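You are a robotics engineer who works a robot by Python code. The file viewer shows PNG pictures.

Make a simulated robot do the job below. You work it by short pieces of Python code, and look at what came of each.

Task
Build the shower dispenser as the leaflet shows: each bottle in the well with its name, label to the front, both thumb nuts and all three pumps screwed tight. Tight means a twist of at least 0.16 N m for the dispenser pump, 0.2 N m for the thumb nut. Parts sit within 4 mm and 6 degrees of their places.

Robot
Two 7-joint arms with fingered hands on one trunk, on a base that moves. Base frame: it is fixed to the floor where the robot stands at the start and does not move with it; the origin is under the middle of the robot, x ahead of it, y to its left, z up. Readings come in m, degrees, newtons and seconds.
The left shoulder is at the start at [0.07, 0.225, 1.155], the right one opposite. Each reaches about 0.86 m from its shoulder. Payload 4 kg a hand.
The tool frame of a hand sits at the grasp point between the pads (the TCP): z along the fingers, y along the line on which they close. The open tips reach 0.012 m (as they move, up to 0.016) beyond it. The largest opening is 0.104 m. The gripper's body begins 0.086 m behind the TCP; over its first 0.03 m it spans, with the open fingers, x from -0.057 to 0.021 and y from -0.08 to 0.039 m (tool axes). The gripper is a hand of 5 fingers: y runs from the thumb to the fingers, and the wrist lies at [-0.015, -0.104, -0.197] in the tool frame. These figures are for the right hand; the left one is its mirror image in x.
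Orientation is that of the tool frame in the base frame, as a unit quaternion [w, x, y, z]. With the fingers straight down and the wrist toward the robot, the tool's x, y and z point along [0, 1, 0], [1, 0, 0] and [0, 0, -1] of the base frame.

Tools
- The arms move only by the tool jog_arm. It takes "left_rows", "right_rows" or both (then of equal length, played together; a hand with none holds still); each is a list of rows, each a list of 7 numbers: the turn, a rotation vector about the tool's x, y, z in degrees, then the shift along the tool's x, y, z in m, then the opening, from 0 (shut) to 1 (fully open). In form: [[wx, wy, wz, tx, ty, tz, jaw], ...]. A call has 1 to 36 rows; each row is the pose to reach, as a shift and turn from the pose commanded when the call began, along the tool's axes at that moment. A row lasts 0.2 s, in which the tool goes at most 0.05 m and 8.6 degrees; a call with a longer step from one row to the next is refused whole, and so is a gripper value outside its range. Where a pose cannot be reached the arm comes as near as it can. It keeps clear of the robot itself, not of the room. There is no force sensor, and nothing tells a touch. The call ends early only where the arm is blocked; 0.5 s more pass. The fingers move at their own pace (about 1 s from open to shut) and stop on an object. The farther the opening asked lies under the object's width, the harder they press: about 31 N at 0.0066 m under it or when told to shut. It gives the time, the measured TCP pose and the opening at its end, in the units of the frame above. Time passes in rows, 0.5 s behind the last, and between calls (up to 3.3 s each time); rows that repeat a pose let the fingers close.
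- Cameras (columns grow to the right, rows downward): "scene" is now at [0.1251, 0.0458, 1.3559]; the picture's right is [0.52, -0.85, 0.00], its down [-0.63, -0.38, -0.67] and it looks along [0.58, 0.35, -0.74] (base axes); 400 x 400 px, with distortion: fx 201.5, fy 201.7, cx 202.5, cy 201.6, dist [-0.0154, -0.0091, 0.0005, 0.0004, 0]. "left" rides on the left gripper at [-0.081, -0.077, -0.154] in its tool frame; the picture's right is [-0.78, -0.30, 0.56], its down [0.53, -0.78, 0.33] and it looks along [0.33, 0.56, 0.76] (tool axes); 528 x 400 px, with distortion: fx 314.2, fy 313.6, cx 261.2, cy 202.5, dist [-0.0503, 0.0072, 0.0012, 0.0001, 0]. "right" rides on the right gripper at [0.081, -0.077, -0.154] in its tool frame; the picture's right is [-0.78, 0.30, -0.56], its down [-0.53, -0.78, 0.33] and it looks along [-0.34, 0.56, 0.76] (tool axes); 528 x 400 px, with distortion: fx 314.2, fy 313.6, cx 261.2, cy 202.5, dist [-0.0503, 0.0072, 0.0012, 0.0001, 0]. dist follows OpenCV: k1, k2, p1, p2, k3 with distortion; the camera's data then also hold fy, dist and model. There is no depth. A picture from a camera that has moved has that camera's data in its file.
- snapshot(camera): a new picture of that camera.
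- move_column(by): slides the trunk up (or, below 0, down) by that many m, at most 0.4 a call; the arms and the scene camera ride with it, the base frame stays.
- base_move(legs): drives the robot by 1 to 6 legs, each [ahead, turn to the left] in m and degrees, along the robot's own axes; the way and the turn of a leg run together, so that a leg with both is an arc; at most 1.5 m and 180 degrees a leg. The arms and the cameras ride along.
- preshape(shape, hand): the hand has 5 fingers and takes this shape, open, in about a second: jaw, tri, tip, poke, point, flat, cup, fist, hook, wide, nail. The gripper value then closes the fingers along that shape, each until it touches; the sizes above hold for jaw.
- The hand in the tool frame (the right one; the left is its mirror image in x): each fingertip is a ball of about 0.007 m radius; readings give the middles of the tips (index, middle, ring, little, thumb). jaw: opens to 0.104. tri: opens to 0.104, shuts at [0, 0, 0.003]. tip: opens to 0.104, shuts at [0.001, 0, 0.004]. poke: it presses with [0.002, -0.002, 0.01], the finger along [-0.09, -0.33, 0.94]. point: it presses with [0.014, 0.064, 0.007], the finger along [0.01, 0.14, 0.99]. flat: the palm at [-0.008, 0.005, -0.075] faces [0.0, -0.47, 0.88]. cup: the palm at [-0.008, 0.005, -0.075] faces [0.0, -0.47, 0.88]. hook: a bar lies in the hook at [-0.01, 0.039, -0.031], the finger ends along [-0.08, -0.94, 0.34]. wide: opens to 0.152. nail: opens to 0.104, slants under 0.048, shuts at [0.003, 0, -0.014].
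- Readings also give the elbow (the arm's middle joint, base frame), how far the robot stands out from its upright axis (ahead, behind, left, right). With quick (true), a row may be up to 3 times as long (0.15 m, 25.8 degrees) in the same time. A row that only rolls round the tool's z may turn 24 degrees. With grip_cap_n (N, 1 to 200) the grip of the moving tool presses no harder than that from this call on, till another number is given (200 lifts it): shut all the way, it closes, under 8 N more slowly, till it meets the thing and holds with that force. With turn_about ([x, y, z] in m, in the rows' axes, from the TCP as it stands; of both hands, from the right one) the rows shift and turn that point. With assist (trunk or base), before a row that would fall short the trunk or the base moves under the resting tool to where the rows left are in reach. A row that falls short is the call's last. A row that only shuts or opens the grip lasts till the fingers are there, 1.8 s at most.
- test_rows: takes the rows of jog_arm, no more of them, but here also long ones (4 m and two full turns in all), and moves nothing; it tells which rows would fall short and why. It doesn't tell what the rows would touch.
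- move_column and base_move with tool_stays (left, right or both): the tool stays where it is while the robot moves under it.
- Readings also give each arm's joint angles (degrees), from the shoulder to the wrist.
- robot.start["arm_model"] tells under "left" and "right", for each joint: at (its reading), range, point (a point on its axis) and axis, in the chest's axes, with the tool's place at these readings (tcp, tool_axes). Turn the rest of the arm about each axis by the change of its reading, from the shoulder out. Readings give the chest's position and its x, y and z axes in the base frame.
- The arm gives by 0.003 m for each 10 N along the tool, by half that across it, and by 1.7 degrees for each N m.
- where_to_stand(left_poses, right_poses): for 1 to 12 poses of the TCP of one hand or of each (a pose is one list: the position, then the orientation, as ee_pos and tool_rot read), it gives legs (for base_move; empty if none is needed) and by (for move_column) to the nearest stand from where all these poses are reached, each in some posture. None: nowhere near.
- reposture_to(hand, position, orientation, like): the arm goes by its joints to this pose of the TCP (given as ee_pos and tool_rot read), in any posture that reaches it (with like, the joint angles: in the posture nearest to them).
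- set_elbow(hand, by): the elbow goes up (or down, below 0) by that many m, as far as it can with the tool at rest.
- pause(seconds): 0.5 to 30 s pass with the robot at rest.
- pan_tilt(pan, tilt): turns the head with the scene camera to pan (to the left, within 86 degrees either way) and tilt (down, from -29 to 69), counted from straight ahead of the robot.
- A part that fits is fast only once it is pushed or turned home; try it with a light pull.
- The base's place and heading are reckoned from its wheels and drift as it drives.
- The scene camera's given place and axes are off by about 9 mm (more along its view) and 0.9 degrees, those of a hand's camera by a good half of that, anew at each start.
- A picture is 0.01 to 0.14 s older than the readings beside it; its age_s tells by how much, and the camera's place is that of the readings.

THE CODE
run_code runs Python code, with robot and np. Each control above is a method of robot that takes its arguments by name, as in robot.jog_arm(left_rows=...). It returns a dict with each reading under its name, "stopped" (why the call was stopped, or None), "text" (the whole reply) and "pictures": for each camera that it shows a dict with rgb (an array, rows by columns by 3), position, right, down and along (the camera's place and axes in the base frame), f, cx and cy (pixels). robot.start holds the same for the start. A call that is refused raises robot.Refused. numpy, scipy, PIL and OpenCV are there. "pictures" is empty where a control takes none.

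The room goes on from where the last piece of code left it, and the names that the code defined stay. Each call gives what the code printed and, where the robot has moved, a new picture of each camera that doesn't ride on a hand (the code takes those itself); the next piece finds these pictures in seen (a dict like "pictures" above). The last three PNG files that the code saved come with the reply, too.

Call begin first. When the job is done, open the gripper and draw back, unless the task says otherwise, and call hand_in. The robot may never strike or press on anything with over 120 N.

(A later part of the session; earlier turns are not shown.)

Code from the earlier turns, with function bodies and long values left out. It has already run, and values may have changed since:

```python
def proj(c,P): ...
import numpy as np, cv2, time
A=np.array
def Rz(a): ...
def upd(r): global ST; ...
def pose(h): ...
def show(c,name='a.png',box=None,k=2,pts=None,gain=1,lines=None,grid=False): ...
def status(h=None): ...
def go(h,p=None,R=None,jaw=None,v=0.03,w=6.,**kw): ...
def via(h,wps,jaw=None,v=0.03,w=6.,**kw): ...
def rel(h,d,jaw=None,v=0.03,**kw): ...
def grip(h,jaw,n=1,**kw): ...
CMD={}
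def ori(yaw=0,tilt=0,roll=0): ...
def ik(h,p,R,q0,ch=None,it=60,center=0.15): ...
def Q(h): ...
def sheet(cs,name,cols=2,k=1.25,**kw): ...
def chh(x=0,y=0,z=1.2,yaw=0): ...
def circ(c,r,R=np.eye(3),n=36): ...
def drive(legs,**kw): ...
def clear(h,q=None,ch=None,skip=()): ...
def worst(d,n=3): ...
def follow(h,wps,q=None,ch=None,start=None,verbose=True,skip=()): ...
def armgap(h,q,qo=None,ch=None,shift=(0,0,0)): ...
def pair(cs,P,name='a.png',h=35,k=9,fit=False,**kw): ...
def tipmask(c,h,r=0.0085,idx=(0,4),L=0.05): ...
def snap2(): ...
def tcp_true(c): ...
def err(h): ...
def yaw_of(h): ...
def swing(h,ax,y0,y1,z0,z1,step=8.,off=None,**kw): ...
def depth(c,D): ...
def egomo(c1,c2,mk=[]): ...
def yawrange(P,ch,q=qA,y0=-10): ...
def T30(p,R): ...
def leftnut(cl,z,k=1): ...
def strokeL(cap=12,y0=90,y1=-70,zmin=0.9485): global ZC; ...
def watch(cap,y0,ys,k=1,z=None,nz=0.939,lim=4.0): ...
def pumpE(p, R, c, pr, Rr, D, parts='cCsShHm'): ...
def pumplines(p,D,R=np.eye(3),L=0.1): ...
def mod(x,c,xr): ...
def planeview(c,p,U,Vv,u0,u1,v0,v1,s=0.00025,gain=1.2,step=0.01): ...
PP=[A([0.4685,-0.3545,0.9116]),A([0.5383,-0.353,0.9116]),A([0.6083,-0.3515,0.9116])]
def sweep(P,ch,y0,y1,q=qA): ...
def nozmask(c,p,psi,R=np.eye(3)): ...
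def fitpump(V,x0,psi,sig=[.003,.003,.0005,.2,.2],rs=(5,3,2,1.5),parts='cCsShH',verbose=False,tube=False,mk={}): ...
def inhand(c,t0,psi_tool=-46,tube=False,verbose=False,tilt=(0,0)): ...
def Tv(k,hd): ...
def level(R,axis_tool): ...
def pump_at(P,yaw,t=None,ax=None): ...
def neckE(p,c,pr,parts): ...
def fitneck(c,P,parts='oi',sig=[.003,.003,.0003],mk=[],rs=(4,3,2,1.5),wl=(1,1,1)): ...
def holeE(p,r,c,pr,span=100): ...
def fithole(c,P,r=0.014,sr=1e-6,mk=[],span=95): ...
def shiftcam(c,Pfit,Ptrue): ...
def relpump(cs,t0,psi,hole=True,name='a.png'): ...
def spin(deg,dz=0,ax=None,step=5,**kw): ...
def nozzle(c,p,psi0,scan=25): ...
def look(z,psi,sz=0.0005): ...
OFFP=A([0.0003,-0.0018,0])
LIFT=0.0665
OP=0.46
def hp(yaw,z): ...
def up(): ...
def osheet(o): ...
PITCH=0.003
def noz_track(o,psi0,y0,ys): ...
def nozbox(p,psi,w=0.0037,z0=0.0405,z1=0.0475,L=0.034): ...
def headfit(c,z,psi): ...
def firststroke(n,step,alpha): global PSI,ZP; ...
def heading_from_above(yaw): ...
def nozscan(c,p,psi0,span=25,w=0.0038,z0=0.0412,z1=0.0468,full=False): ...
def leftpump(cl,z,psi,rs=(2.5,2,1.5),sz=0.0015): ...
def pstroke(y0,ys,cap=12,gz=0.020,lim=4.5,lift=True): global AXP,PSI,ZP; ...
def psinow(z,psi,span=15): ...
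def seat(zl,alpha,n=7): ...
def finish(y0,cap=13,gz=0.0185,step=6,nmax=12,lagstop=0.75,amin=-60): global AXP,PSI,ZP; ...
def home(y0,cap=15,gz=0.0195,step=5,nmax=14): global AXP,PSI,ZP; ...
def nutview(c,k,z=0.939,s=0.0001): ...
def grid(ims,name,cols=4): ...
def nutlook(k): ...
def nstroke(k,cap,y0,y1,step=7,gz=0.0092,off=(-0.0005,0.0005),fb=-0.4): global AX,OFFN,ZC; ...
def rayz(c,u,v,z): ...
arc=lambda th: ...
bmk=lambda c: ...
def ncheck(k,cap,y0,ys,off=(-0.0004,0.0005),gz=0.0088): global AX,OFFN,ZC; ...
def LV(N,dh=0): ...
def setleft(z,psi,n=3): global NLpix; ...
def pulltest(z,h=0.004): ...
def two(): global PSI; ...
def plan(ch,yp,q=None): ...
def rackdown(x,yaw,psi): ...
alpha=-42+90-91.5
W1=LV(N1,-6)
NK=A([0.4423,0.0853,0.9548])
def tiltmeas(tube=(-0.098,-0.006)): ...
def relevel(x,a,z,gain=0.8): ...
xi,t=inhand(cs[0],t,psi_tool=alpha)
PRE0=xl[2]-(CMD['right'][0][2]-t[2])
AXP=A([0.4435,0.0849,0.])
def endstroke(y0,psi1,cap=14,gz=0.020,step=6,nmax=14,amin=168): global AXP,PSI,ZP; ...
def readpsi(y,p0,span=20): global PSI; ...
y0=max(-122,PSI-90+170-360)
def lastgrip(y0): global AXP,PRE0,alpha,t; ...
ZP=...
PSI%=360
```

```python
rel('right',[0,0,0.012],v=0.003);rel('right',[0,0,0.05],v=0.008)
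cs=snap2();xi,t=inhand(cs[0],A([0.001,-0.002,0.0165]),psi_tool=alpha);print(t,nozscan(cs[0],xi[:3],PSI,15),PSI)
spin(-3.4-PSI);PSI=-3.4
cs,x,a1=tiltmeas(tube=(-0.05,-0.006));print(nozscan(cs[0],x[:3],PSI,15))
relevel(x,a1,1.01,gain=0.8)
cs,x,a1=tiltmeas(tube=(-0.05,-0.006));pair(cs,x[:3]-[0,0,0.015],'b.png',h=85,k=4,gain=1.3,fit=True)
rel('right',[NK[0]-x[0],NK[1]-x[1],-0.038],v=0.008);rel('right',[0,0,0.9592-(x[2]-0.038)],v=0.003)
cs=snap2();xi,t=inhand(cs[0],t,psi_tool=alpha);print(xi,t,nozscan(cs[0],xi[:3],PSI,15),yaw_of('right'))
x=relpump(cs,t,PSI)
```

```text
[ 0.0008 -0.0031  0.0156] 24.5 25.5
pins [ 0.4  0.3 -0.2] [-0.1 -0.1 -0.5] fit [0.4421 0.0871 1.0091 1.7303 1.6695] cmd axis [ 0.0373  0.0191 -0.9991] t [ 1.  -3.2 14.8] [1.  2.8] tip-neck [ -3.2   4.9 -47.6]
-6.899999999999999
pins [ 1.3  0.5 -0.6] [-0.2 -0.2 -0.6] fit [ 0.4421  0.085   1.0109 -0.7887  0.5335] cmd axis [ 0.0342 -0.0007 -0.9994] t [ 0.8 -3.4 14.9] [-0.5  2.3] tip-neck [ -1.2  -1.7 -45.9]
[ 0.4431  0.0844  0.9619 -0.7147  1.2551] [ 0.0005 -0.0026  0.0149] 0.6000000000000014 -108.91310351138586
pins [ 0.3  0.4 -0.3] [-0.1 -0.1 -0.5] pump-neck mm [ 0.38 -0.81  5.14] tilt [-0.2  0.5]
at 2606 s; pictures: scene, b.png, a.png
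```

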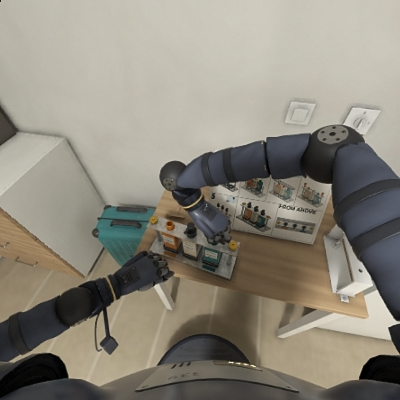

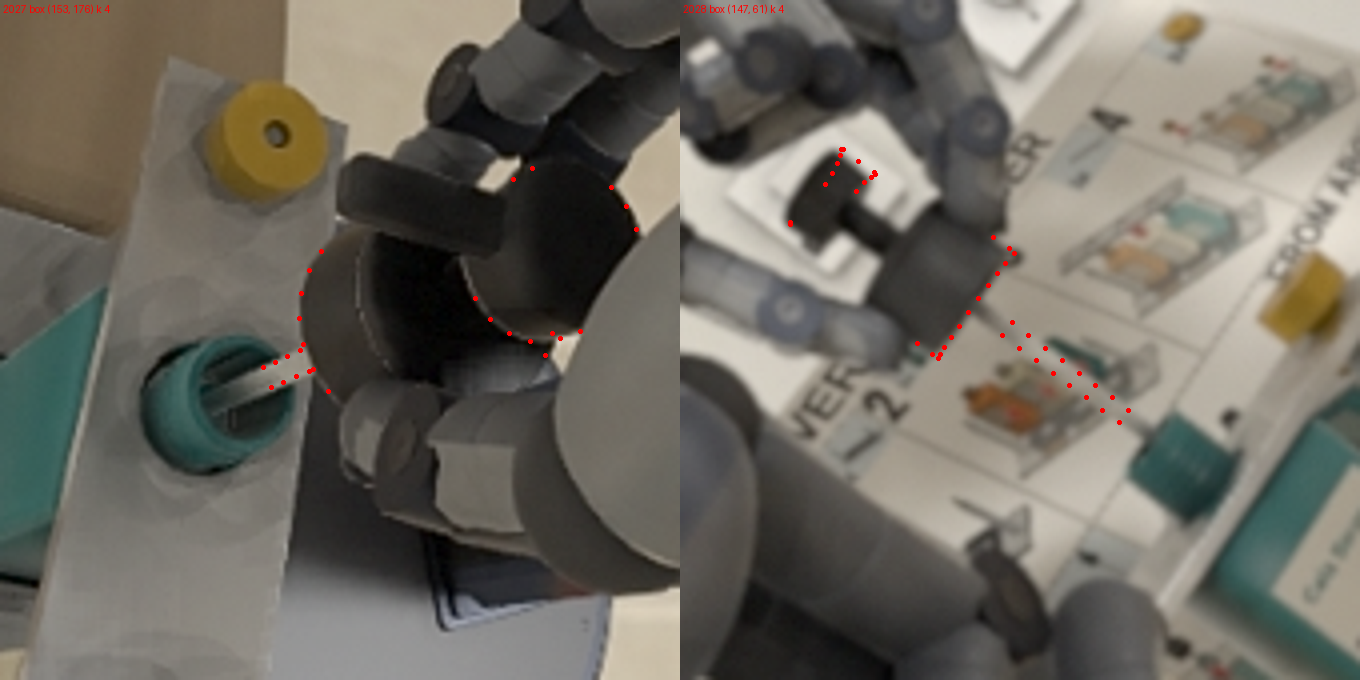

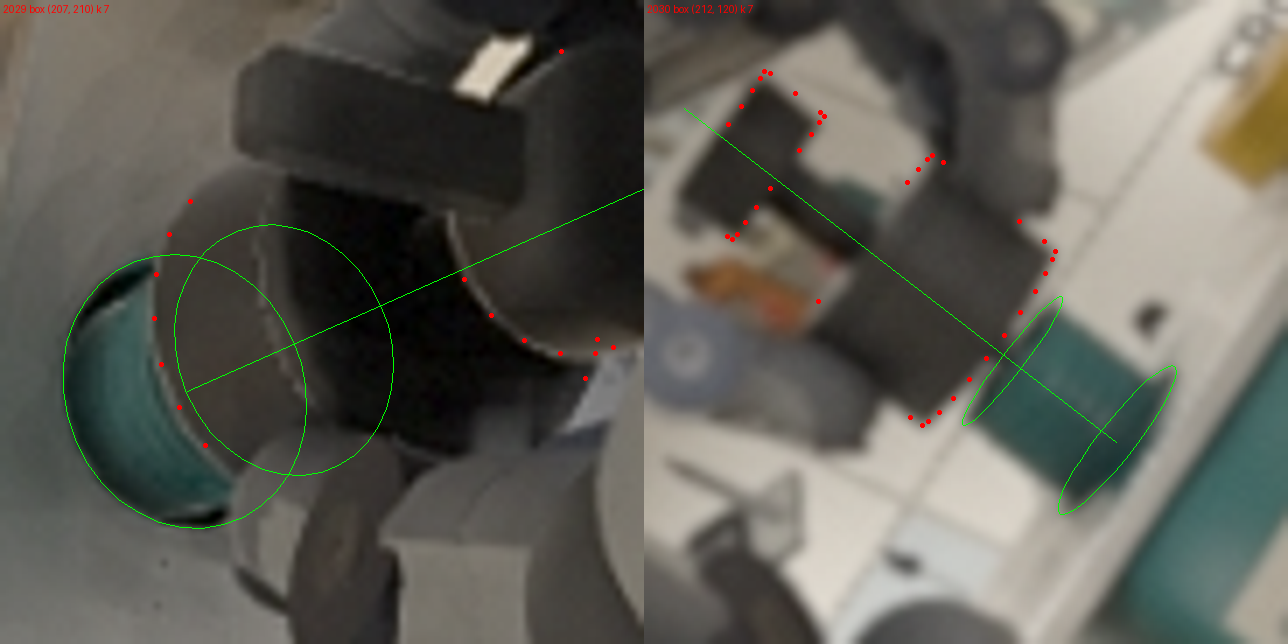

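```python
def seat2(zl,zs):
    global AXP
    AXP=CMD['right'][0]+CMD['right'][1]@t;AXP[2]=0;o=[]
    for i in range(6):
        st=min(0.0035,zl-(zs+0.0032))
        if st<0.0006: break
        rel('right',[0,0,-st],v=0.002)
        cs=snap2();x=leftpump(cs[1],zl-st,PSI,rs=(4,3,2,1.5),sz=0.003);xi,ti=inhand(cs[0],t,psi_tool=alpha);e=err('right')[0];o.append(cs)
        print(x[:3],round((x[2]-zl)*1000,1),'of',round(st*1000,1),'err',e.round(1),'in hand',(ti*1000).round(1),xi[3:].round(1))
        if x[2]-(zl-st)>0.0025: print('held up');return x[2],o
        zl=x[2]
    rel('right',[0,0,-(zl-zs+0.0028)],v=0.0035)
    cs=snap2();x=leftpump(cs[1],zs,PSI,rs=(4,3,2,1.5),sz=0.003);xi,ti=inhand(cs[0],t,psi_tool=alpha);o.append(cs)
    print('push',x[:3],'err',err('right')[0].round(1),'in hand',(ti*1000).round(1),xi[3:].round(1))
    return x[2],o
rel('right',[-0.0003,0.0005,0],v=0.002)
cs=snap2();xl=leftpump(cs[1],0.960,PSI,rs=(4,3,2,1.5),sz=0.003);print(xl)
zl,o=seat2(xl[2],0.9443)
pair(o[-1],NK+[0,0,0.008],'a.png',h=46,k=7,gain=1.4,fit=True)
if zl<0.9460:
    o=firststroke(3,17,alpha)
```

```text
[ 0.4427  0.0852  0.9592 -0.4221  0.3118]
[0.4425 0.0852 0.9553] -3.9 of 3.5 err [-1.4 -0.3  0.3] in hand [ 0.9 -2.8 14.7] [-1.3  1.6]
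[0.4427 0.0856 0.9523] -3.0 of 3.5 err [-1.2 -0.1 -0.8] in hand [ 1.4 -4.5 14.5] [0.5 0.3]
[0.4429 0.0857 0.9497] -2.6 of 3.5 err [-0.5  0.3  2.5] in hand [ 1.4 -4.2 14.7] [0.2 0.3]
[0.4429 0.0858 0.9477] -2.0 of 2.2 err [-2.   1.4  1.3] in hand [ 1.3 -4.4 14.5] [0.5 0.3]
push [0.4429 0.0855 0.944 ] err [-0.9  1.2  3.4] in hand [ 0.5 -4.  14.5] [1.5 0.7]
-126 [0.4426 0.0853 0.9439] err [-0.5  0.5  3.4] [-0.08 -0.37  0.26] in hand [ 0.6 -4.1 13.9] [ 1.  -0.2] [  88.    0. -112.   75.  -67.  101.   32.]
-143 [0.4427 0.0853 0.9437] err [-1.9  0.6  3.3] [-0.03 -0.21  0.7 ] in hand [ 0.9 -4.4 14. ] [ 1.4 -0.6] [  87.    3. -110.   73.  -62.   98.   44.]
-160 [0.4425 0.0851 0.9439] err [-1.3 -0.2  2.7] [ 0.02 -0.09  0.57] in hand [ 1.  -4.5 13.8] [ 1.3 -0.6] [  86.    7. -109.   73.  -57.   93.   56.]
pull [0.4425 0.0854 0.9443] [-0.   0.1 -1.6]
open 0.9436740106470292 [0.4435 0.0838 0.9457]
at 2617 s; pictures: scene, a.png
```

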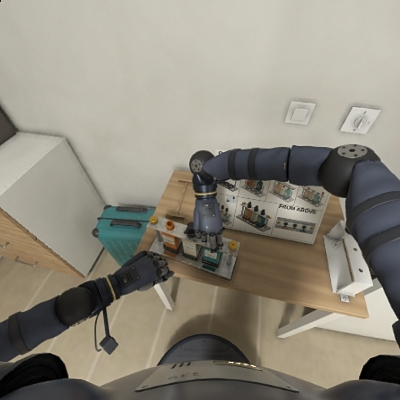

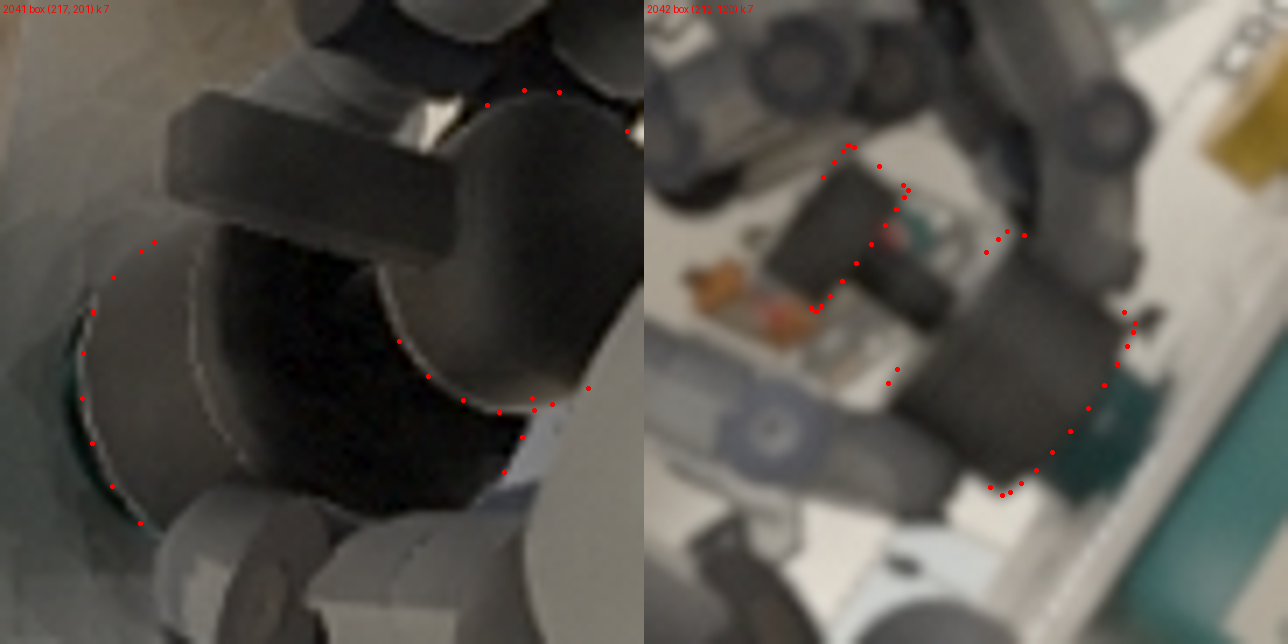

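```python
PSI%=360;ZP=0.9437;AXP=A([0.4433,0.0844,0.])
grip('right',OP);p,R=CMD['right'];go('right',A([p[0],p[1],ZP+LIFT]),R,v=0.012);go('right',*hp(-158,ZP+LIFT),v=0.005)
readpsi(-158,PSI,12)
def two1():
    o=pstroke(48,[-50,-148],cap=11,gz=0.0205)
    y0=min(50,PSI-90+15);o2=pstroke(y0,[-55,-148],cap=11,gz=0.0185)
    readpsi(-148,PSI-2,12)
two1();two1()
```

```text
read psi 305.6
alpha 192 psi 305.6 z 0.9436 (exp 0.9437) in tool [ 1.1 -2.4 19.7] axis [0.4426 0.0842] yawerr 0.18
   -50 z 0.9433 err [-1.6 -0.  -0.9] [ 0.11 -0.03  0.39] [[9.5, 17.0], [-9.2, 16.4], [1.0, -22.7]]
   -148 z 0.9426 err [ 0.4  0.3 -0.1] [-0.26 -0.26  0.37] [[9.5, 17.0], [-8.9, 17.6], [-1.4, -22.4]]
  open z 0.9419 (exp 0.9421) springback [-0.403 -0.461  1.174  0.074  0.021 -0.027] psi 109.60000000000002
alpha 15 psi 114.6 z 0.9422 (exp 0.9420) in tool [ 0.8 -2.9 17.3] axis [0.4431 0.0834] yawerr 0.20
   -55 z 0.9411 err [-0.1  1.7  0.2] [-0.29 -0.15  0.23] [[9.1, 17.3], [-9.4, 16.0], [-0.2, -23.9]]
   -148 z 0.9410 err [-0.3  1.2  0.6] [ 0.05 -0.1   0.03] [[9.7, 17.0], [-7.9, 14.6], [-0.2, -23.9]]
  open z 0.9405 (exp 0.9405) springback [ 0.218 -0.233 -0.206  0.01  -0.033 -0.018] psi -67.0
read psi 292.5
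alpha 206 psi 292.5 z 0.9406 (exp 0.9405) in tool [ 0.2 -1.9 21. ] axis [0.4429 0.0833] yawerr 0.07
   -50 z 0.9414 err [-0.4  1.8 -1.1] [-0.31 -0.28 -0.02] [[9.3, 18.3], [-8.6, 17.5], [0.0, -24.2]]
   -148 z 0.9398 err [-0.5  1.4  0.2] [-0.31 -0.15  0.03] [[8.6, 18.2], [-7.8, 17.6], [0.0, -24.2]]
  open z 0.9391 (exp 0.9389) springback [ 0.293  0.09   0.119  0.094 -0.1    0.   ] psi 96.5
alpha 15 psi 102.0 z 0.9394 (exp 0.9390) in tool [ 0.7 -1.6 17.4] axis [0.4432 0.083 ] yawerr 0.20
   -55 z 0.9392 err [-1.3  1.5  1.2] [ 0.11 -0.03 -0.09] [[7.3, 17.4], [-7.4, 17.8], [1.4, -23.1]]
   -148 z 0.9378 err [-0.3  1.7 -0.8] [-0.05  0.36  0.25] [[7.3, 17.4], [-8.8, 17.2], [-1.1, -23.9]]
  open z 0.9370 (exp 0.9375) springback [-0.06  -0.063 -0.072  0.009 -0.032 -0.017] psi -66.5
read psi 293.5
at 2705 s; pictures: scene, c.png
```

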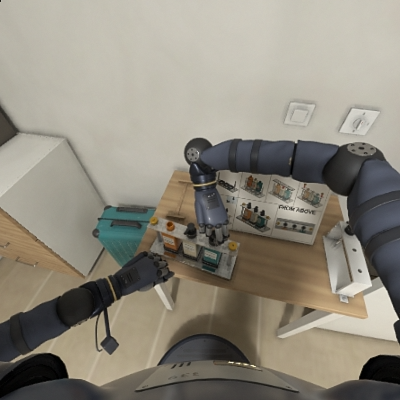

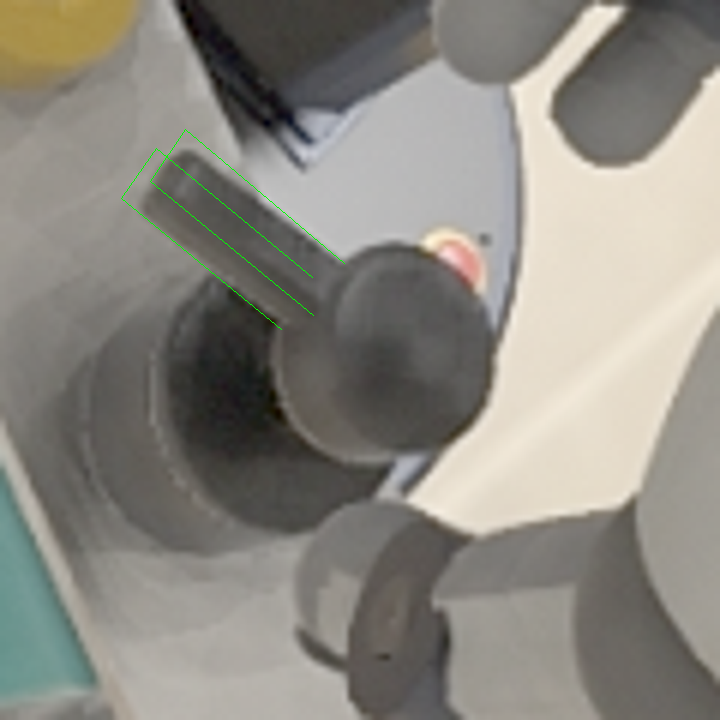

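```python
o=pstroke(48,[-5],cap=11,gz=0.0205)
o=endstroke(PSI-90+232-360,186)
readpsi(55,175,35)
```

```text
alpha 204 psi 293.5 z 0.9374 (exp 0.9374) in tool [ 0.8 -2.1 20.9] axis [0.4431 0.0834] yawerr 0.07
   -5 z 0.9366 err [-0.9  0.4 -0.1] [ 0.13 -0.1   0.57] [[8.8, 18.4], [-8.9, 16.7], [-0.2, -23.3]]
  open z 0.9370 (exp 0.9369) springback [ 0.075  0.377  1.155  0.01   0.021 -0.059] psi 240.5
alpha 232.0 z 0.9368 in tool [-0.6 -1.6 19.2]
  base [-2.3  1.4 -0.5] [0.01 0.11 0.35] [[8.4, 17.8], [-8.8, 19.0], [-0.3, -22.5]]
  yaw -38.0 psi if free 180 err [-0.5 -0.2 -0.9] yawerr 0.25 [[8.4, 17.8], [-7.7, 18.0], [0.4, -22.5]]
  yaw -44.0 psi if free 174 err [-0.1 -0.1 -1.2] yawerr 0.34 [[8.4, 17.8], [-8.7, 18.5], [0.4, -22.5]]
  yaw -50.0 psi if free 168 err [-0.2  0.1 -0.9] yawerr 0.3 [[8.4, 17.8], [-9.8, 18.7], [0.9, -22.1]]
  yaw -56.0 psi if free 162 err [ 0.3  0.6 -1. ] yawerr 0.57 [[8.9, 16.2], [-9.8, 18.7], [-1.8, -21.8]]
  yaw -62.0 psi if free 156 err [ 0.4  1.6 -0.5] yawerr 0.88 [[8.6, 14.8], [-9.8, 18.7], [-1.8, -21.8]]
  springback [-0.989 -1.129  1.874  0.041  0.034 -0.503] yawerr 0.39
read psi 179.0
at 2744 s; pictures: scene, c.png
```

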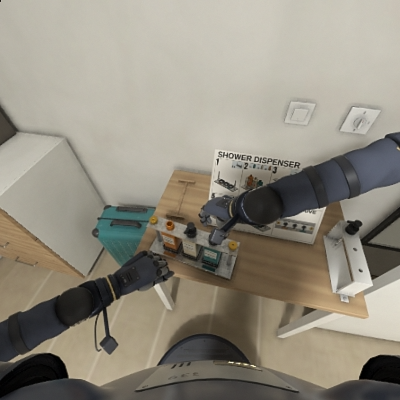

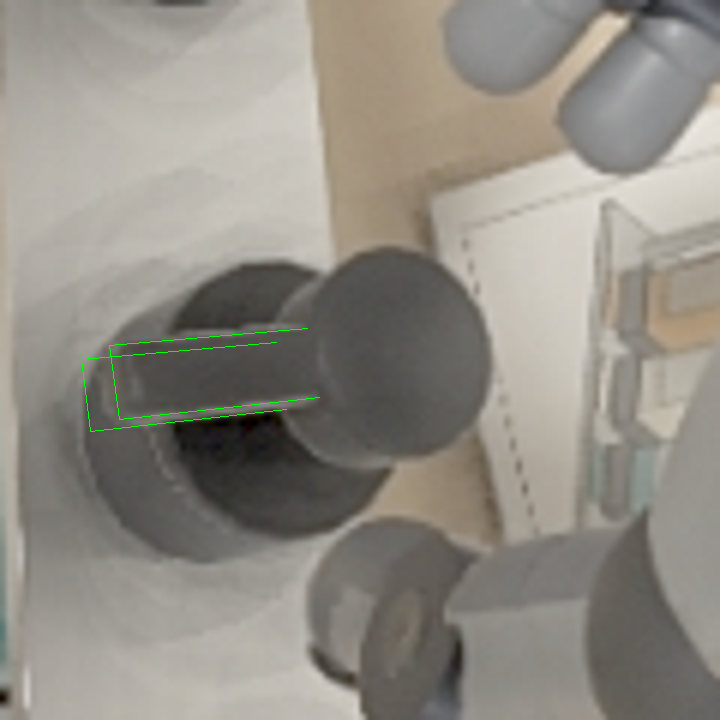

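```python
o=finish(60,cap=15,step=7,nmax=5,lagstop=1.15,amin=-55)
```

```text
psi 178.0 z 0.9363 in tool [ 0.5 -1.9 18.4] yawerr 0.12
  yaw 53.0 psi 178.5 err [-1.6  1.1  0.2] yawerr 0.38 [[9.6, 17.1], [-9.1, 17.5], [-3.6, -22.0]]
  yaw 46.0 psi 179.0 err [-1.6  1.  -0. ] yawerr 0.54 [[9.6, 17.1], [-8.4, 17.1], [-3.9, -22.4]]
  yaw 39.0 psi 160.0 err [-1.2  0.4  0.3] yawerr 0.3 [[9.1, 18.1], [-10.0, 16.2], [1.0, -22.2]]
  yaw 32.0 psi 160.5 err [-1.3  1.3 -0.1] yawerr 0.61 [[9.1, 18.1], [-9.6, 16.6], [-1.8, -22.0]]
  yaw 25.0 psi 162.0 err [-1.2  1.8 -0.2] yawerr 0.71 [[9.0, 16.8], [-9.6, 16.6], [-3.7, -22.5]]
  open z 0.9361 springback [ 0.12   0.027 -0.033 -0.069  0.035 -0.605] yawerr 0.37 psi 162.0
at 2757 s; pictures: scene, c.png
```

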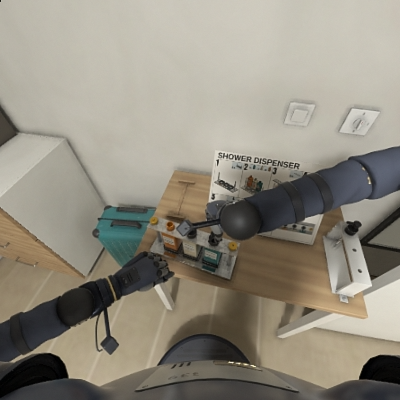

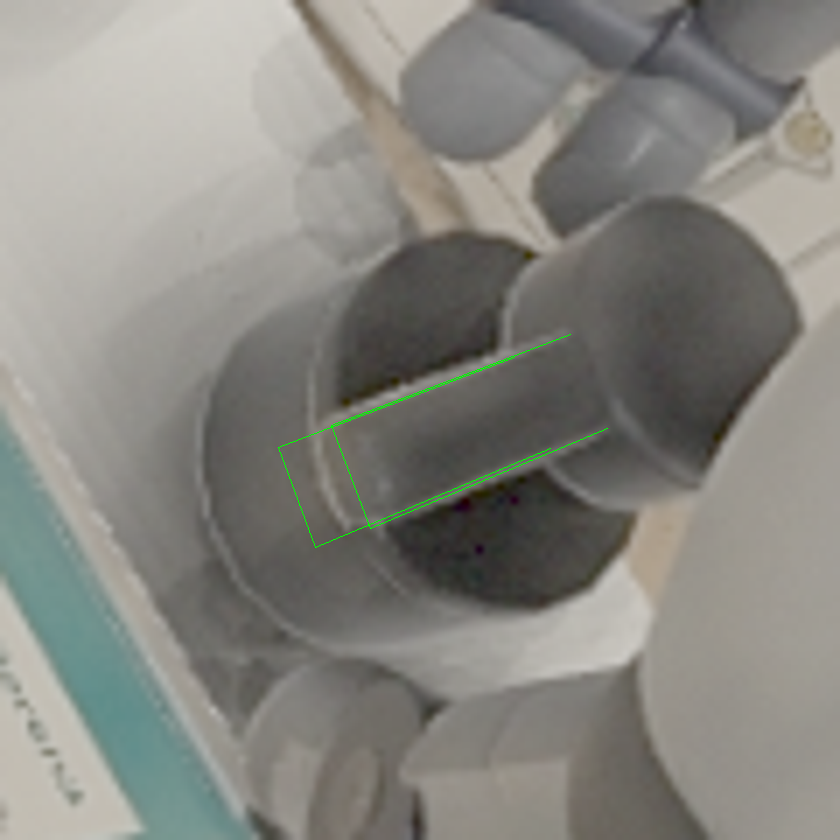

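```python
go('right',A([0.46,0.09,1.08]),ori(10),v=0.02)
N3=A([0.457,0.2336,0.9548])
for hd in (24,28,32,36):
    ch=chh(0.017,0.003,1.288,hd);W3=LV(N3,hd-20);pv=W3[2][0]+Rz(hd-20)@A([0,0.018,0])
    ql,e,m,el=ik('left',pv,W3[2][1],A([-10,62,-37,127,68,-6,-46.]),ch);print('hd',hd,'left',pv,ql.round(0),round(e,4),round(m),worst(clear('left',ql,ch),2))
    q=Q('right');row=[]
    for y in list(range(20,90,20))+list(range(80,-181,-20)):
        g=[]
        for z in (0.957,1.004,1.085):
            q,e,m,el=ik('right',A([N3[0]+0.003,N3[1],z]),ori(y),q,ch);g.append((round(e*1000),round(m),round(armgap('right',q,ql,ch)[0],3),worst(clear('right',q,ch,skip=('disp',)),1)[0][1]))
        row.append((y,min(k[1] for k in g),max(k[0] for k in g),min(k[2] for k in g),min(k[3] for k in g)))
    print([tuple(float(v) for v in r) for r in row[4:]])
for yp in (-20,0,15):
    w=[(A([0.48,-0.02,1.08]),ori(10)),(A([0.50,-0.17,1.08]),ori(-10)),(A([PP[2][0],PP[2][1],1.06]),ori(yp)),(A([PP[2][0],PP[2][1],0.93]),ori(yp)),(A([PP[2][0],PP[2][1],1.06]),ori(yp)),(A([0.50,-0.30,1.11]),ori(yp))]
    print(yp);follow('right',w,ch=chh(0.016,0.003,1.288,0),skip=('pumps','rack','disp'))
```

```text
hd 24 left [0.3189 0.3169 0.945 ] [ 19.  74. -65. 122.  53.  11. -17.] 0.0 22 [('palm-disp', 0.107), ('palm-table', 0.174)]
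[(80.0, 22.0, 0.0, 0.109, 0.162), (60.0, 27.0, 0.0, 0.096, 0.167), (40.0, 24.0, 0.0, 0.074, 0.156), (20.0, 30.0, 0.0, 0.061, 0.152), (0.0, 25.0, 0.0, 0.059, 0.157), (-20.0, 19.0, 0.0, 0.076, 0.167), (-40.0, 15.0, 0.0, 0.074, 0.167), (-60.0, 11.0, 0.0, 0.07, 0.172), (-80.0, 6.0, 0.0, 0.067, 0.181), (-100.0, 3.0, 0.0, 0.076, 0.192), (-120.0, 1.0, 0.0, 0.088, 0.164), (-140.0, 4.0, 0.0, 0.078, 0.143), (-160.0, 11.0, 0.0, 0.074, 0.141), (-180.0, 21.0, 0.0, 0.073, 0.15)]
hd 28 left [0.3134 0.3071 0.945 ] [  8.  67. -52. 124.  73.   2. -41.] 0.0 20 [('palm-disp', 0.112), ('palm-table', 0.178)]
[(80.0, 25.0, 0.0, 0.112, 0.162), (60.0, 25.0, 0.0, 0.091, 0.167), (40.0, 22.0, 0.0, 0.071, 0.156), (20.0, 30.0, 0.0, 0.059, 0.152), (0.0, 29.0, 0.0, 0.061, 0.157), (-20.0, 23.0, 0.0, 0.08, 0.167), (-40.0, 18.0, 0.0, 0.073, 0.167), (-60.0, 13.0, 0.0, 0.068, 0.172), (-80.0, 8.0, 0.0, 0.068, 0.181), (-100.0, 5.0, 0.0, 0.078, 0.192), (-120.0, 4.0, 0.0, 0.088, 0.164), (-140.0, 7.0, 0.0, 0.076, 0.143), (-160.0, 14.0, 0.0, 0.074, 0.141), (-180.0, 23.0, 0.0, 0.074, 0.15)]
hd 32 left [0.3086 0.2969 0.945 ] [ -5.  52. -33. 125.  62. -14. -39.] 0.0 19 [('palm-disp', 0.117), ('palm-table', 0.182)]
[(80.0, 27.0, 0.0, 0.114, 0.162), (60.0, 23.0, 0.0, 0.086, 0.167), (40.0, 21.0, 0.0, 0.069, 0.156), (20.0, 29.0, 0.0, 0.058, 0.152), (0.0, 28.0, 0.0, 0.064, 0.157), (-20.0, 23.0, 0.0, 0.079, 0.167), (-40.0, 18.0, 0.0, 0.072, 0.167), (-60.0, 13.0, 0.0, 0.067, 0.172), (-80.0, 9.0, 0.0, 0.069, 0.181), (-100.0, 7.0, 0.0, 0.08, 0.192), (-120.0, 7.0, 0.0, 0.085, 0.164), (-140.0, 10.0, 0.0, 0.075, 0.143), (-160.0, 16.0, 0.0, 0.073, 0.141), (-180.0, 25.0, 0.0, 0.076, 0.15)]
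hd 36 left [0.3046 0.2864 0.945 ] [ -8.  41. -30. 126.  53. -22. -38.] 0.0 18 [('palm-disp', 0.121), ('palm-table', 0.187)]
[(80.0, 26.0, 0.0, 0.108, 0.162), (60.0, 22.0, 0.0, 0.081, 0.167), (40.0, 19.0, 0.0, 0.067, 0.156), (20.0, 25.0, 0.0, 0.058, 0.152), (0.0, 26.0, 0.0, 0.068, 0.157), (-20.0, 22.0, 0.0, 0.077, 0.167), (-40.0, 18.0, 0.0, 0.072, 0.167), (-60.0, 14.0, 0.0, 0.067, 0.172), (-80.0, 10.0, 0.0, 0.071, 0.181), (-100.0, 8.0, 0.0, 0.083, 0.192), (-120.0, 8.0, 0.0, 0.082, 0.164), (-140.0, 12.0, 0.0, 0.074, 0.143), (-160.0, 18.0, 0.0, 0.073, 0.141), (-180.0, 26.0, 0.0, 0.077, 0.15)]
-20
   [ 103   27 -105  123 -123   75  -86] err 0.0 m 21 el [ 0.38 -0.35  1.35] [('upper-door', 0.136), ('fore-door', 0.148), ('palm-strut', 0.187)]
   [ 102   50 -106  129 -126   81  -86] err 0.0 m 15 el [ 0.31 -0.46  1.33] [('upper-door', 0.119), ('fore-door', 0.131), ('palm-strut', 0.18)]
   [  92   63  -98  102 -125   67 -112] err 0.0 m 18 el [ 0.25 -0.51  1.29] [('fore-door', 0.097), ('palm-door', 0.113), ('palm-leaf', 0.118)]
   [  75   59  -98   95 -139   55 -103] err 0.0 m 25 el [ 0.27 -0.49  1.24] [('palm-leaf', 0.08), ('palm-strut', 0.093), ('fore-door', 0.097)]
   [  87   63  -92  102 -126   69 -114] err 0.0 m 28 el [ 0.25 -0.51  1.28] [('palm-leaf', 0.088), ('fore-door', 0.097), ('palm-strut', 0.097)]
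   [  93   71  -89  128 -123   84 -102] err 0.0 m 16 el [ 0.21 -0.53  1.29] [('palm-door', 0.113), ('fore-door', 0.115), ('wrist-door', 0.131)]
0
   [ 103   27 -105  123 -123   75  -86] err 0.0 m 21 el [ 0.38 -0.35  1.35] [('upper-door', 0.136), ('fore-door', 0.148), ('palm-strut', 0.187)]
   [ 102   50 -106  129 -126   81  -86] err 0.0 m 15 el [ 0.31 -0.46  1.33] [('upper-door', 0.119), ('fore-door', 0.131), ('palm-strut', 0.18)]
   [  91   67  -97  100 -114   54 -138] err 0.0 m 18 el [ 0.23 -0.52  1.29] [('fore-door', 0.076), ('palm-door', 0.098), ('wrist-door', 0.103)]
   [  75   62  -98   93 -128   41 -129] err 0.0 m 36 el [ 0.25 -0.51  1.24] [('palm-leaf', 0.067), ('fore-door', 0.076), ('palm-strut', 0.079)]
   [  87   67  -92  100 -115   56 -139] err 0.0 m 33 el [ 0.23 -0.52  1.28] [('palm-leaf', 0.076), ('fore-door', 0.076), ('palm-strut', 0.084)]
   [  90   77  -87  127 -117   70 -126] err 0.0 m 17 el [ 0.18 -0.54  1.29] [('fore-door', 0.096), ('palm-door', 0.111), ('wrist-door', 0.116)]
15
   [ 103   27 -105  123 -123   75  -86] err 0.0 m 21 el [ 0.38 -0.35  1.35] [('upper-door', 0.136), ('fore-door', 0.148), ('palm-strut', 0.187)]
   [ 102   50 -106  129 -126   81  -86] err 0.0 m 15 el [ 0.31 -0.46  1.33] [('upper-door', 0.119), ('fore-door', 0.131), ('palm-strut', 0.18)]
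   [  91   68  -96   96 -101   49 -163] err 0.0 m 9 el [ 0.23 -0.52  1.29] [('fore-door', 0.055), ('wrist-door', 0.077), ('palm-door', 0.087)]
   [  77   63 -101   89 -110   32 -158] err 0.0 m 10 el [ 0.25 -0.51  1.25] [('fore-door', 0.055), ('palm-leaf', 0.059), ('palm-strut', 0.07)]
   [  89   68  -94   96 -101   49 -163] err 0.0 m 9 el [ 0.23 -0.52  1.28] [('fore-door', 0.055), ('palm-leaf', 0.069), ('palm-strut', 0.076)]
   [  91   79  -88  123 -107   61 -146] err 0.0 m 14 el [ 0.17 -0.54  1.29] [('fore-door', 0.075), ('wrist-door', 0.092), ('palm-door', 0.098)]
at 2758 s; pictures: scene
```

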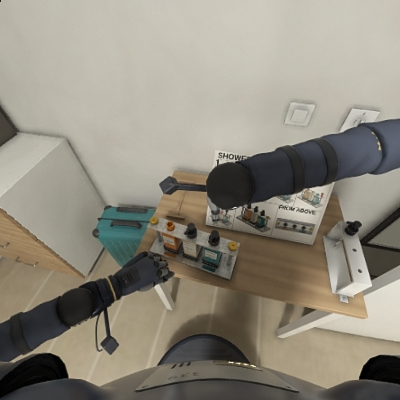

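```python
go('right',A([0.48,0.06,1.08]),ori(10),v=0.02)
go('left',*W1[1],v=0.03);go('left',*W1[0],v=0.04);go('left',A([0.38,0.376,1.07]),W1[0][1],v=0.03);print(Q('left').round(0))
drive([[0,-14.0]])
via('right',[(A([0.50,-0.17,1.08]),ori(-10)),(A([PP[2][0]-0.002,PP[2][1]-0.002,1.05]),ori(-22))],jaw=0.48,v=0.035,grip_cap_n=12)
c=snap2()[0];x=fitpump([c],np.r_[PP[2]-[0.002,0.002,0],0,0],91,sig=[.004,.004,.0005,.3,.3],rs=(7,5,3,2,1.5));print(x,nozscan(c,x[:3],91,20));status()
show(c,'r.png',k=2,gain=1.3,pts=c['fit'][0][c['fit'][1]]);
```

```text
[ 78.  78. -81. 113. 112. -60. -53.]
chest [0.0168 0.0016 1.2917] heading 0.3
[ 0.6074 -0.3534  0.9119 -0.0186  0.3079] 91.5
left p [0.4572 0.2804 1.0706] z [ 0.086  0.014 -0.996] y [ 0.177 -0.984  0.001] w 0.0959 q [78.2, 77.4, -81.1, 113.4, 112.0, -60.1, -53.2] elb [0.171 0.545 1.277]
right p [ 0.6061 -0.3515  1.0501] z [-0.002  0.004 -1.   ] y [ 0.928 -0.372 -0.003] w 0.0497 q [97.9, 62.5, -108.2, 102.7, -124.8, 63.8, -106.2] elb [ 0.256 -0.506  1.311]
t 2767.3 chest [0.0167 0.0022 1.2928]
at 2767 s; pictures: scene, r.png
```

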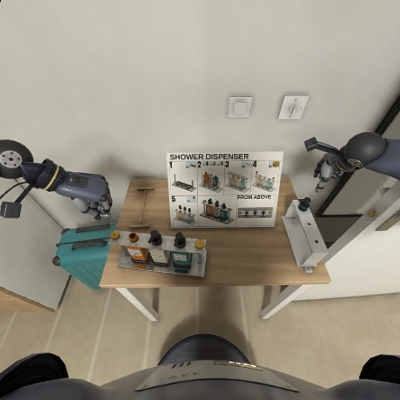

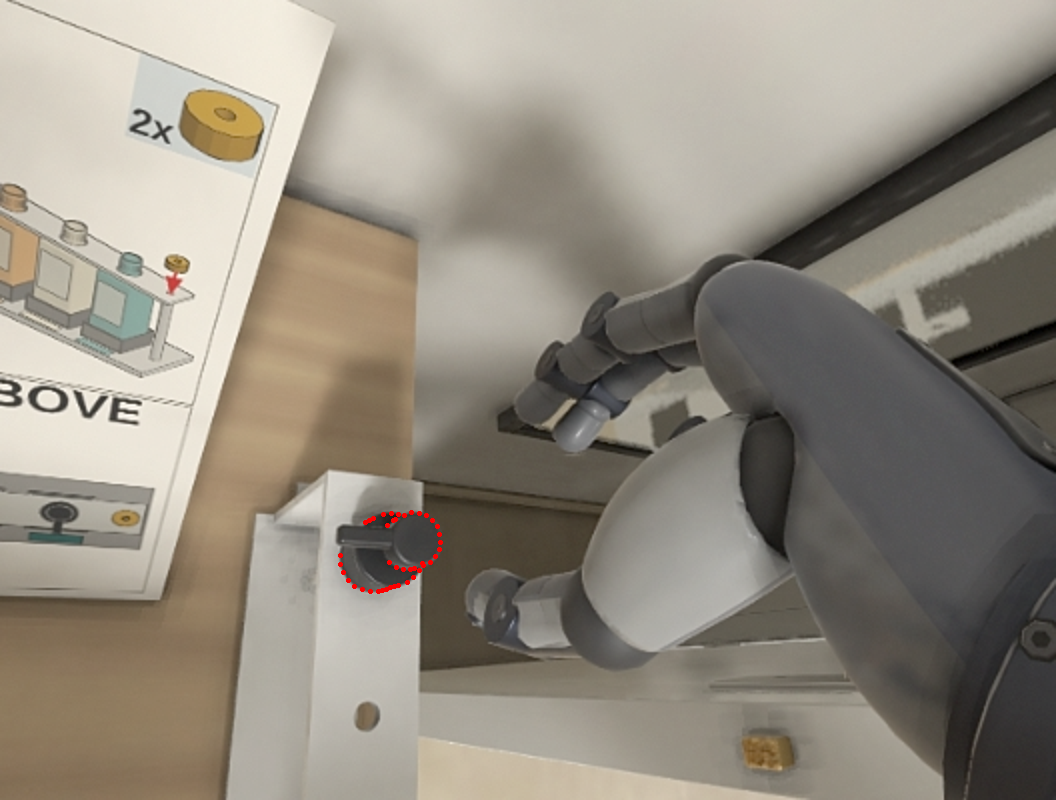

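```python
c,x,t=rackdown(x,-22,91.5);print(nozscan(c,x[:3],91,15))
assert np.linalg.norm(t[:2]-OFFP[:2])<0.0022 and abs(t[2]-0.018)<0.002
alpha=-22+90-91.5
w=grip('right',0.0,grip_cap_n=12);print(w,(A(ST['right_fingertips'])[[0,1,4]]*1000).round(1))
c=snap2()[0];xi,t=inhand(c,t,psi_tool=alpha);print(xi,t)
out=[c]
for dz,v in ((0.01,0.003),(0.05,0.008),(0.068,0.01)):
    rel('right',[0,0,dz],v=v);c=snap2()[0];xi,ti=inhand(c,t,psi_tool=alpha);print(xi,ti,err('right')[0].round(1));out.append(c)
t=ti;sheet(out,'s.png',k=2,box=(100,160,360,370),gain=1.4)
```

```text
0.075 [ 0.6076 -0.3533  0.9125] [ 0.6085 -0.3539  0.912 ] [-0.  -0.3 74.9]
0.036 [ 0.6081 -0.3531  0.9121] [ 0.607  -0.3542  0.9124] [-0.7 -3.1 35.6]
0.018 [ 0.6063 -0.3537  0.9121] [ 0.6079 -0.3543  0.9126] [ 0.5 -0.8 17.8]
90.5
0.0258 [[  9.5  18.1   3.3]
 [ -9.9  17.6   4. ]
 [  0.1 -23.4   3.2]]
[ 0.6045 -0.3534  0.9132  0.2148  1.483 ] [-0.0001 -0.0029  0.0169]
[ 0.605  -0.3517  0.9251 -0.5577  1.4193] [ 0.0001 -0.0033  0.0162] [0.6 0.9 0.5]
[ 0.6049 -0.351   0.9741 -0.3012  1.7613] [ 0.0001 -0.0034  0.0163] [-1.   0.7 -0.2]
[ 0.6042 -0.3512  1.042   0.3195  1.0807] [ 0.0004 -0.0029  0.017 ] [-0.5  0.3  0.9]
at 2778 s; pictures: scene, s.png
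```

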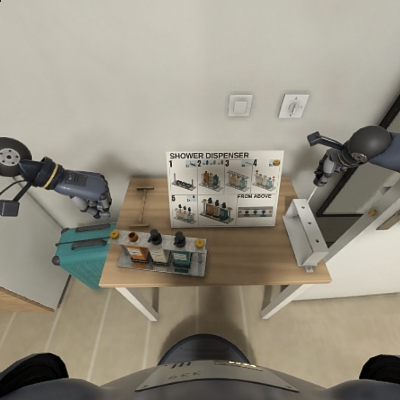

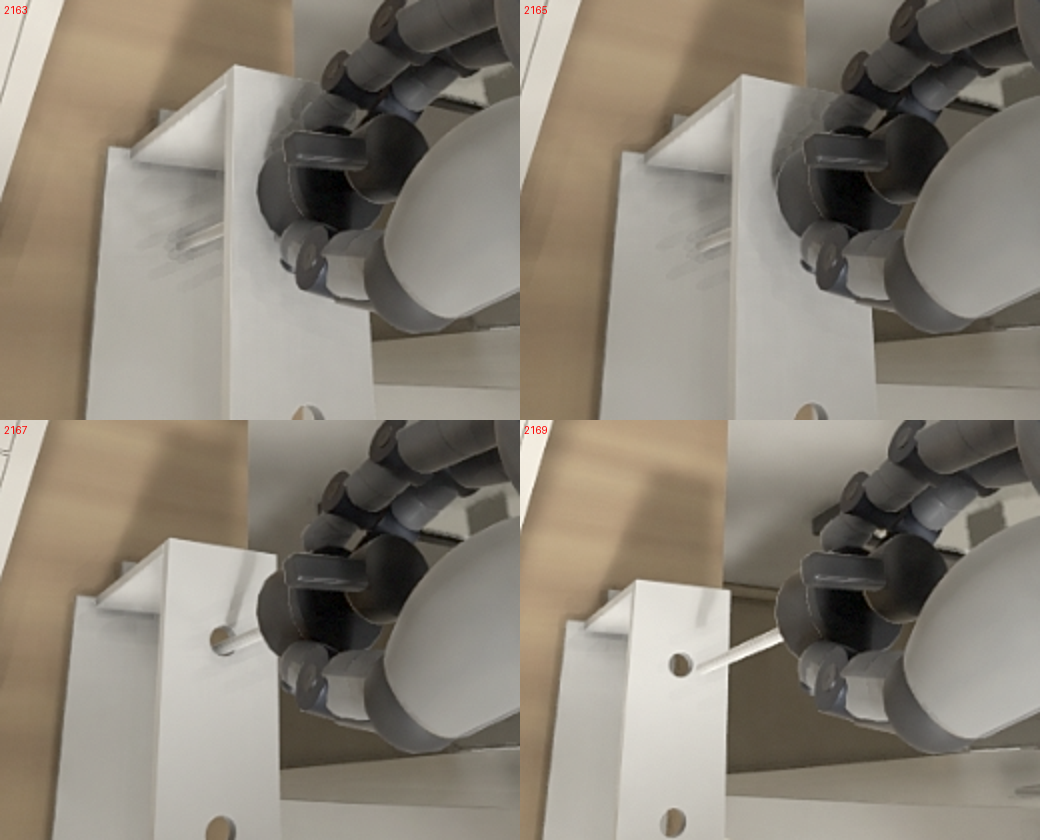

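```python
w=[(A([0.56,-0.33,1.12]),ori(-25)),(A([0.51,-0.17,1.145]),ori(-25)),(A([0.52,-0.05,1.145]),ori(-35))]
r=follow('right',w,skip=('pumps','rack'))
print(armgap('right',ik('right',*w[-1],Q('right'))[0]))
via('right',w,v=0.025)
assert pose('right')[0][2]>1.14
drive([[0,33.7]]);status()
W3=LV(N3,14);W3[2]=(W3[2][0]+Rz(14)@A([0,0.018,0]),W3[2][1]);print([p for p,R in W3])
r=follow('left',W3)
print([armgap('left',ik('left',*w,Q('left'))[0]) for w in W3])
```

```text
[ 102   66  -99  114 -121   80 -104] err 0.0 m 30 el [ 0.24 -0.52  1.32] [('fore-door', 0.108), ('palm-door', 0.109), ('wrist-door', 0.125)]
   [ 109   44 -101  124 -113   94  -76] err 0.0 m 20 el [ 0.33 -0.44  1.37] [('upper-door', 0.129), ('palm-door', 0.14), ('fore-door', 0.141)]
   [ 116   17 -108  108 -100   93  -56] err 0.0 m 21 el [ 0.38 -0.3   1.42] [('upper-door', 0.126), ('fore-door', 0.138), ('palm-leaf', 0.205)]
(0.19194706887320617, 'cam/palm')
chest [0.0174 0.0022 1.2906] heading 33.94
left p [0.2304 0.4763 1.0704] z [ 0.063  0.062 -0.996] y [ 0.692 -0.722 -0.001] w 0.0959 q [79.2, 77.4, -81.8, 113.5, 112.2, -60.3, -53.0] elb [-0.152  0.544  1.276]
right p [0.4643 0.2393 1.1442] z [-0.001 -0.004 -1.   ] y [ 1.    -0.02  -0.001] w 0.0244 q [108.6, 18.2, -100.6, 107.8, -105.7, 100.5, -58.7] elb [ 0.501 -0.047  1.388]
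t 2783.8 chest [0.0174 0.0022 1.2906]
[array([0.2919, 0.4544, 1.07  ]), array([0.3105, 0.3463, 1.02  ]), array([0.3065, 0.2916, 0.945 ])]
   [ 77  66 -79 109 106 -60 -45] err 0.0 m 32 el [-0.09  0.55  1.26] [('palm-disp', 0.213), ('wrist-disp', 0.292), ('palm-table', 0.316)]
   [ 57  68 -77 125  88 -25 -38] err 0.0 m 19 el [-0.12  0.54  1.22] [('palm-disp', 0.153), ('wrist-disp', 0.22), ('palm-table', 0.259)]
   [  5  55 -47 125  23  -9   2] err 0.0 m 17 el [-0.17  0.46  1.09] [('palm-disp', 0.119), ('palm-table', 0.185), ('wrist-disp', 0.193)]
[(0.14590292740814095, 'palm/cam'), (0.13519858703167192, 'palm/palm'), (0.18519705879840181, 'palm/palm')]
at 2784 s; pictures: scene
```

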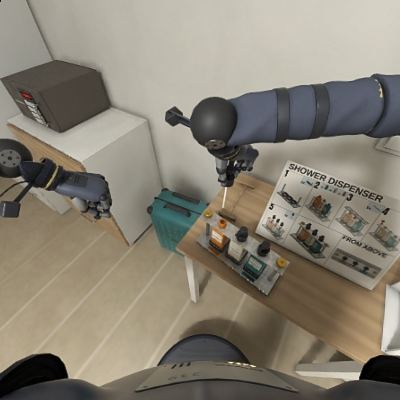

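```python
for w in W3:
    go('left',*w,v=0.03);print(Q('left').round(0),err('left')[0].round(1))
go('right',A([N3[0]+0.003,N3[1],1.10]),ori(-10),v=0.015)
cA=snap2()
yw=-7+alpha-90
go('right',A([N3[0]+0.002,N3[1],1.095]),ori(yw),v=0.02);PSI=-7.
cs=snap2();print(Q('right').round(0),PSI,yw)
for c in (cA[0],cs[0]):
    mk=tipmask(c,'right',idx=(0,1,4));print(fitneck(c,N3,parts='oi',mk=mk,rs=(5,4,3,2,1.5)),fithole(c,N3,mk=mk,span=75))
show(cs[0],'r.png',k=2,gain=1.3,lines=[circ(N3,0.012)]);show(cs[1],'a.png',k=2,gain=1.3,lines=[circ(N3,0.012)]);
```

```text
[ 80.  66. -81. 109. 107. -60. -45.] [-0.3  1.9  1.5]
[ 64.  69. -86. 125.  89. -21. -38.] [-0.8  1.5  2. ]
[  7.  56. -50. 125.  16.  -8.  11.] [-0.2  0.5  0.5]
[ 103.    4. -114.   64.  -50.  109.   30.] -7.0 -120.5
[0.4557 0.2353 0.9547] [0.4576 0.2344 0.935  0.014 ]
[0.4563 0.2356 0.9548] [0.457  0.2351 0.935  0.014 ]
at 2793 s; pictures: scene, r.png, a.png
```

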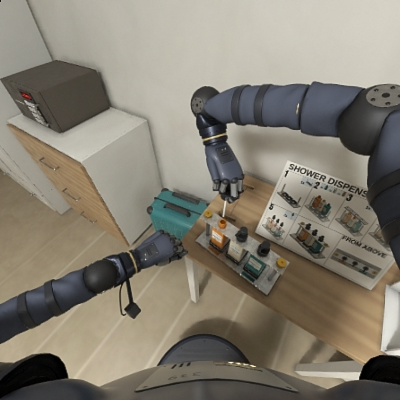

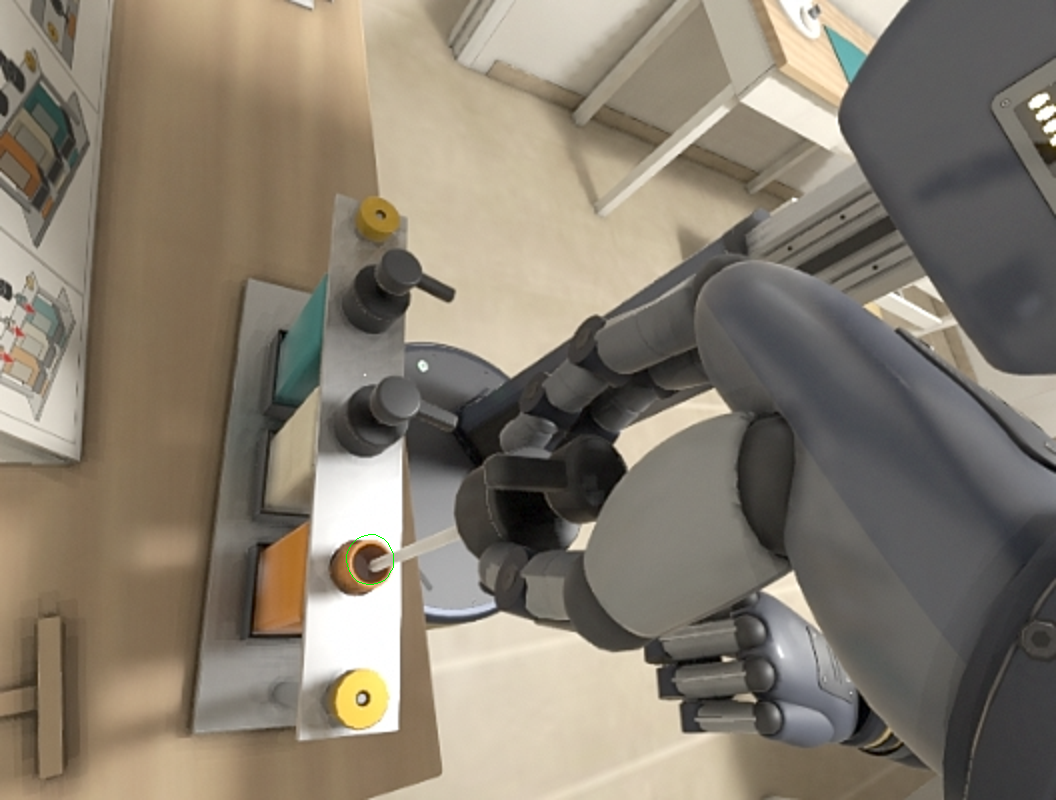

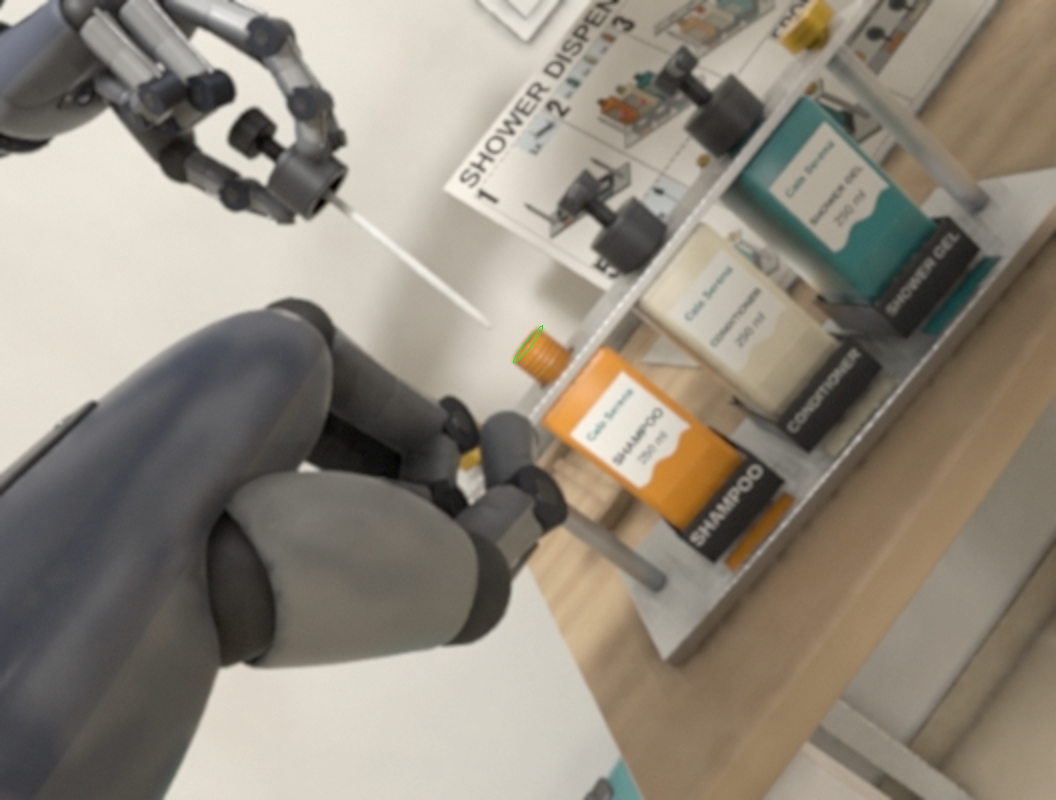

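```python
NK=A([0.456,0.2355,0.9548]);HOFF=A([0.0012,-0.0007])
cl=cs[1];xn=fitneck(cl,NK,parts='os',sig=[.003,.003,.003]);NLpix=proj(cl,A([xn[:3]]))[0];print(xn,NLpix)
show(cl,'c.png',box=(240,150,300,205),k=10,gain=1.2,pts=cl['fit'][0][cl['fit'][1]],lines=[circ(xn[:3],0.012)])
cs,x,a1=tiltmeas();relevel(x,a1,1.064)
cs,x,a1=tiltmeas();pair(cs,x[:3]-[0,0,0.05],'a.png',h=110,k=3,gain=1.2,fit=True);pair(cs,NK+[0,0,0.01],'b.png',h=45,k=6,gain=1.2,fit=True)
print(nozscan(cs[0],x[:3],PSI,15))
```

```text
[0.4597 0.2342 0.9551] [262.6806 171.887 ]
pins [ 0.2 -0.3 -0. ] [-0.   1.1 -0.8] fit [ 0.4624  0.2365  1.0798  1.239  -1.0019] cmd axis [-0.0041  0.0275 -0.9996] t [ 0.3 -3.8 17.2] [ 2.4 -1.1] tip-neck [ 8.2  3.2 23. ]
pins [-0.2  0.8 -0. ] [-0.   1.1 -0.8] fit [ 0.454   0.2359  1.0606  0.1119 -0.9546] cmd axis [-0.0166  0.0321 -0.9993] t [ 0.5 -3.8 17. ] [ 0.8 -0.1] tip-neck [-0.3  0.6  3.8]
-3.5
at 2794 s; pictures: scene, c.png, a.png, b.png
```

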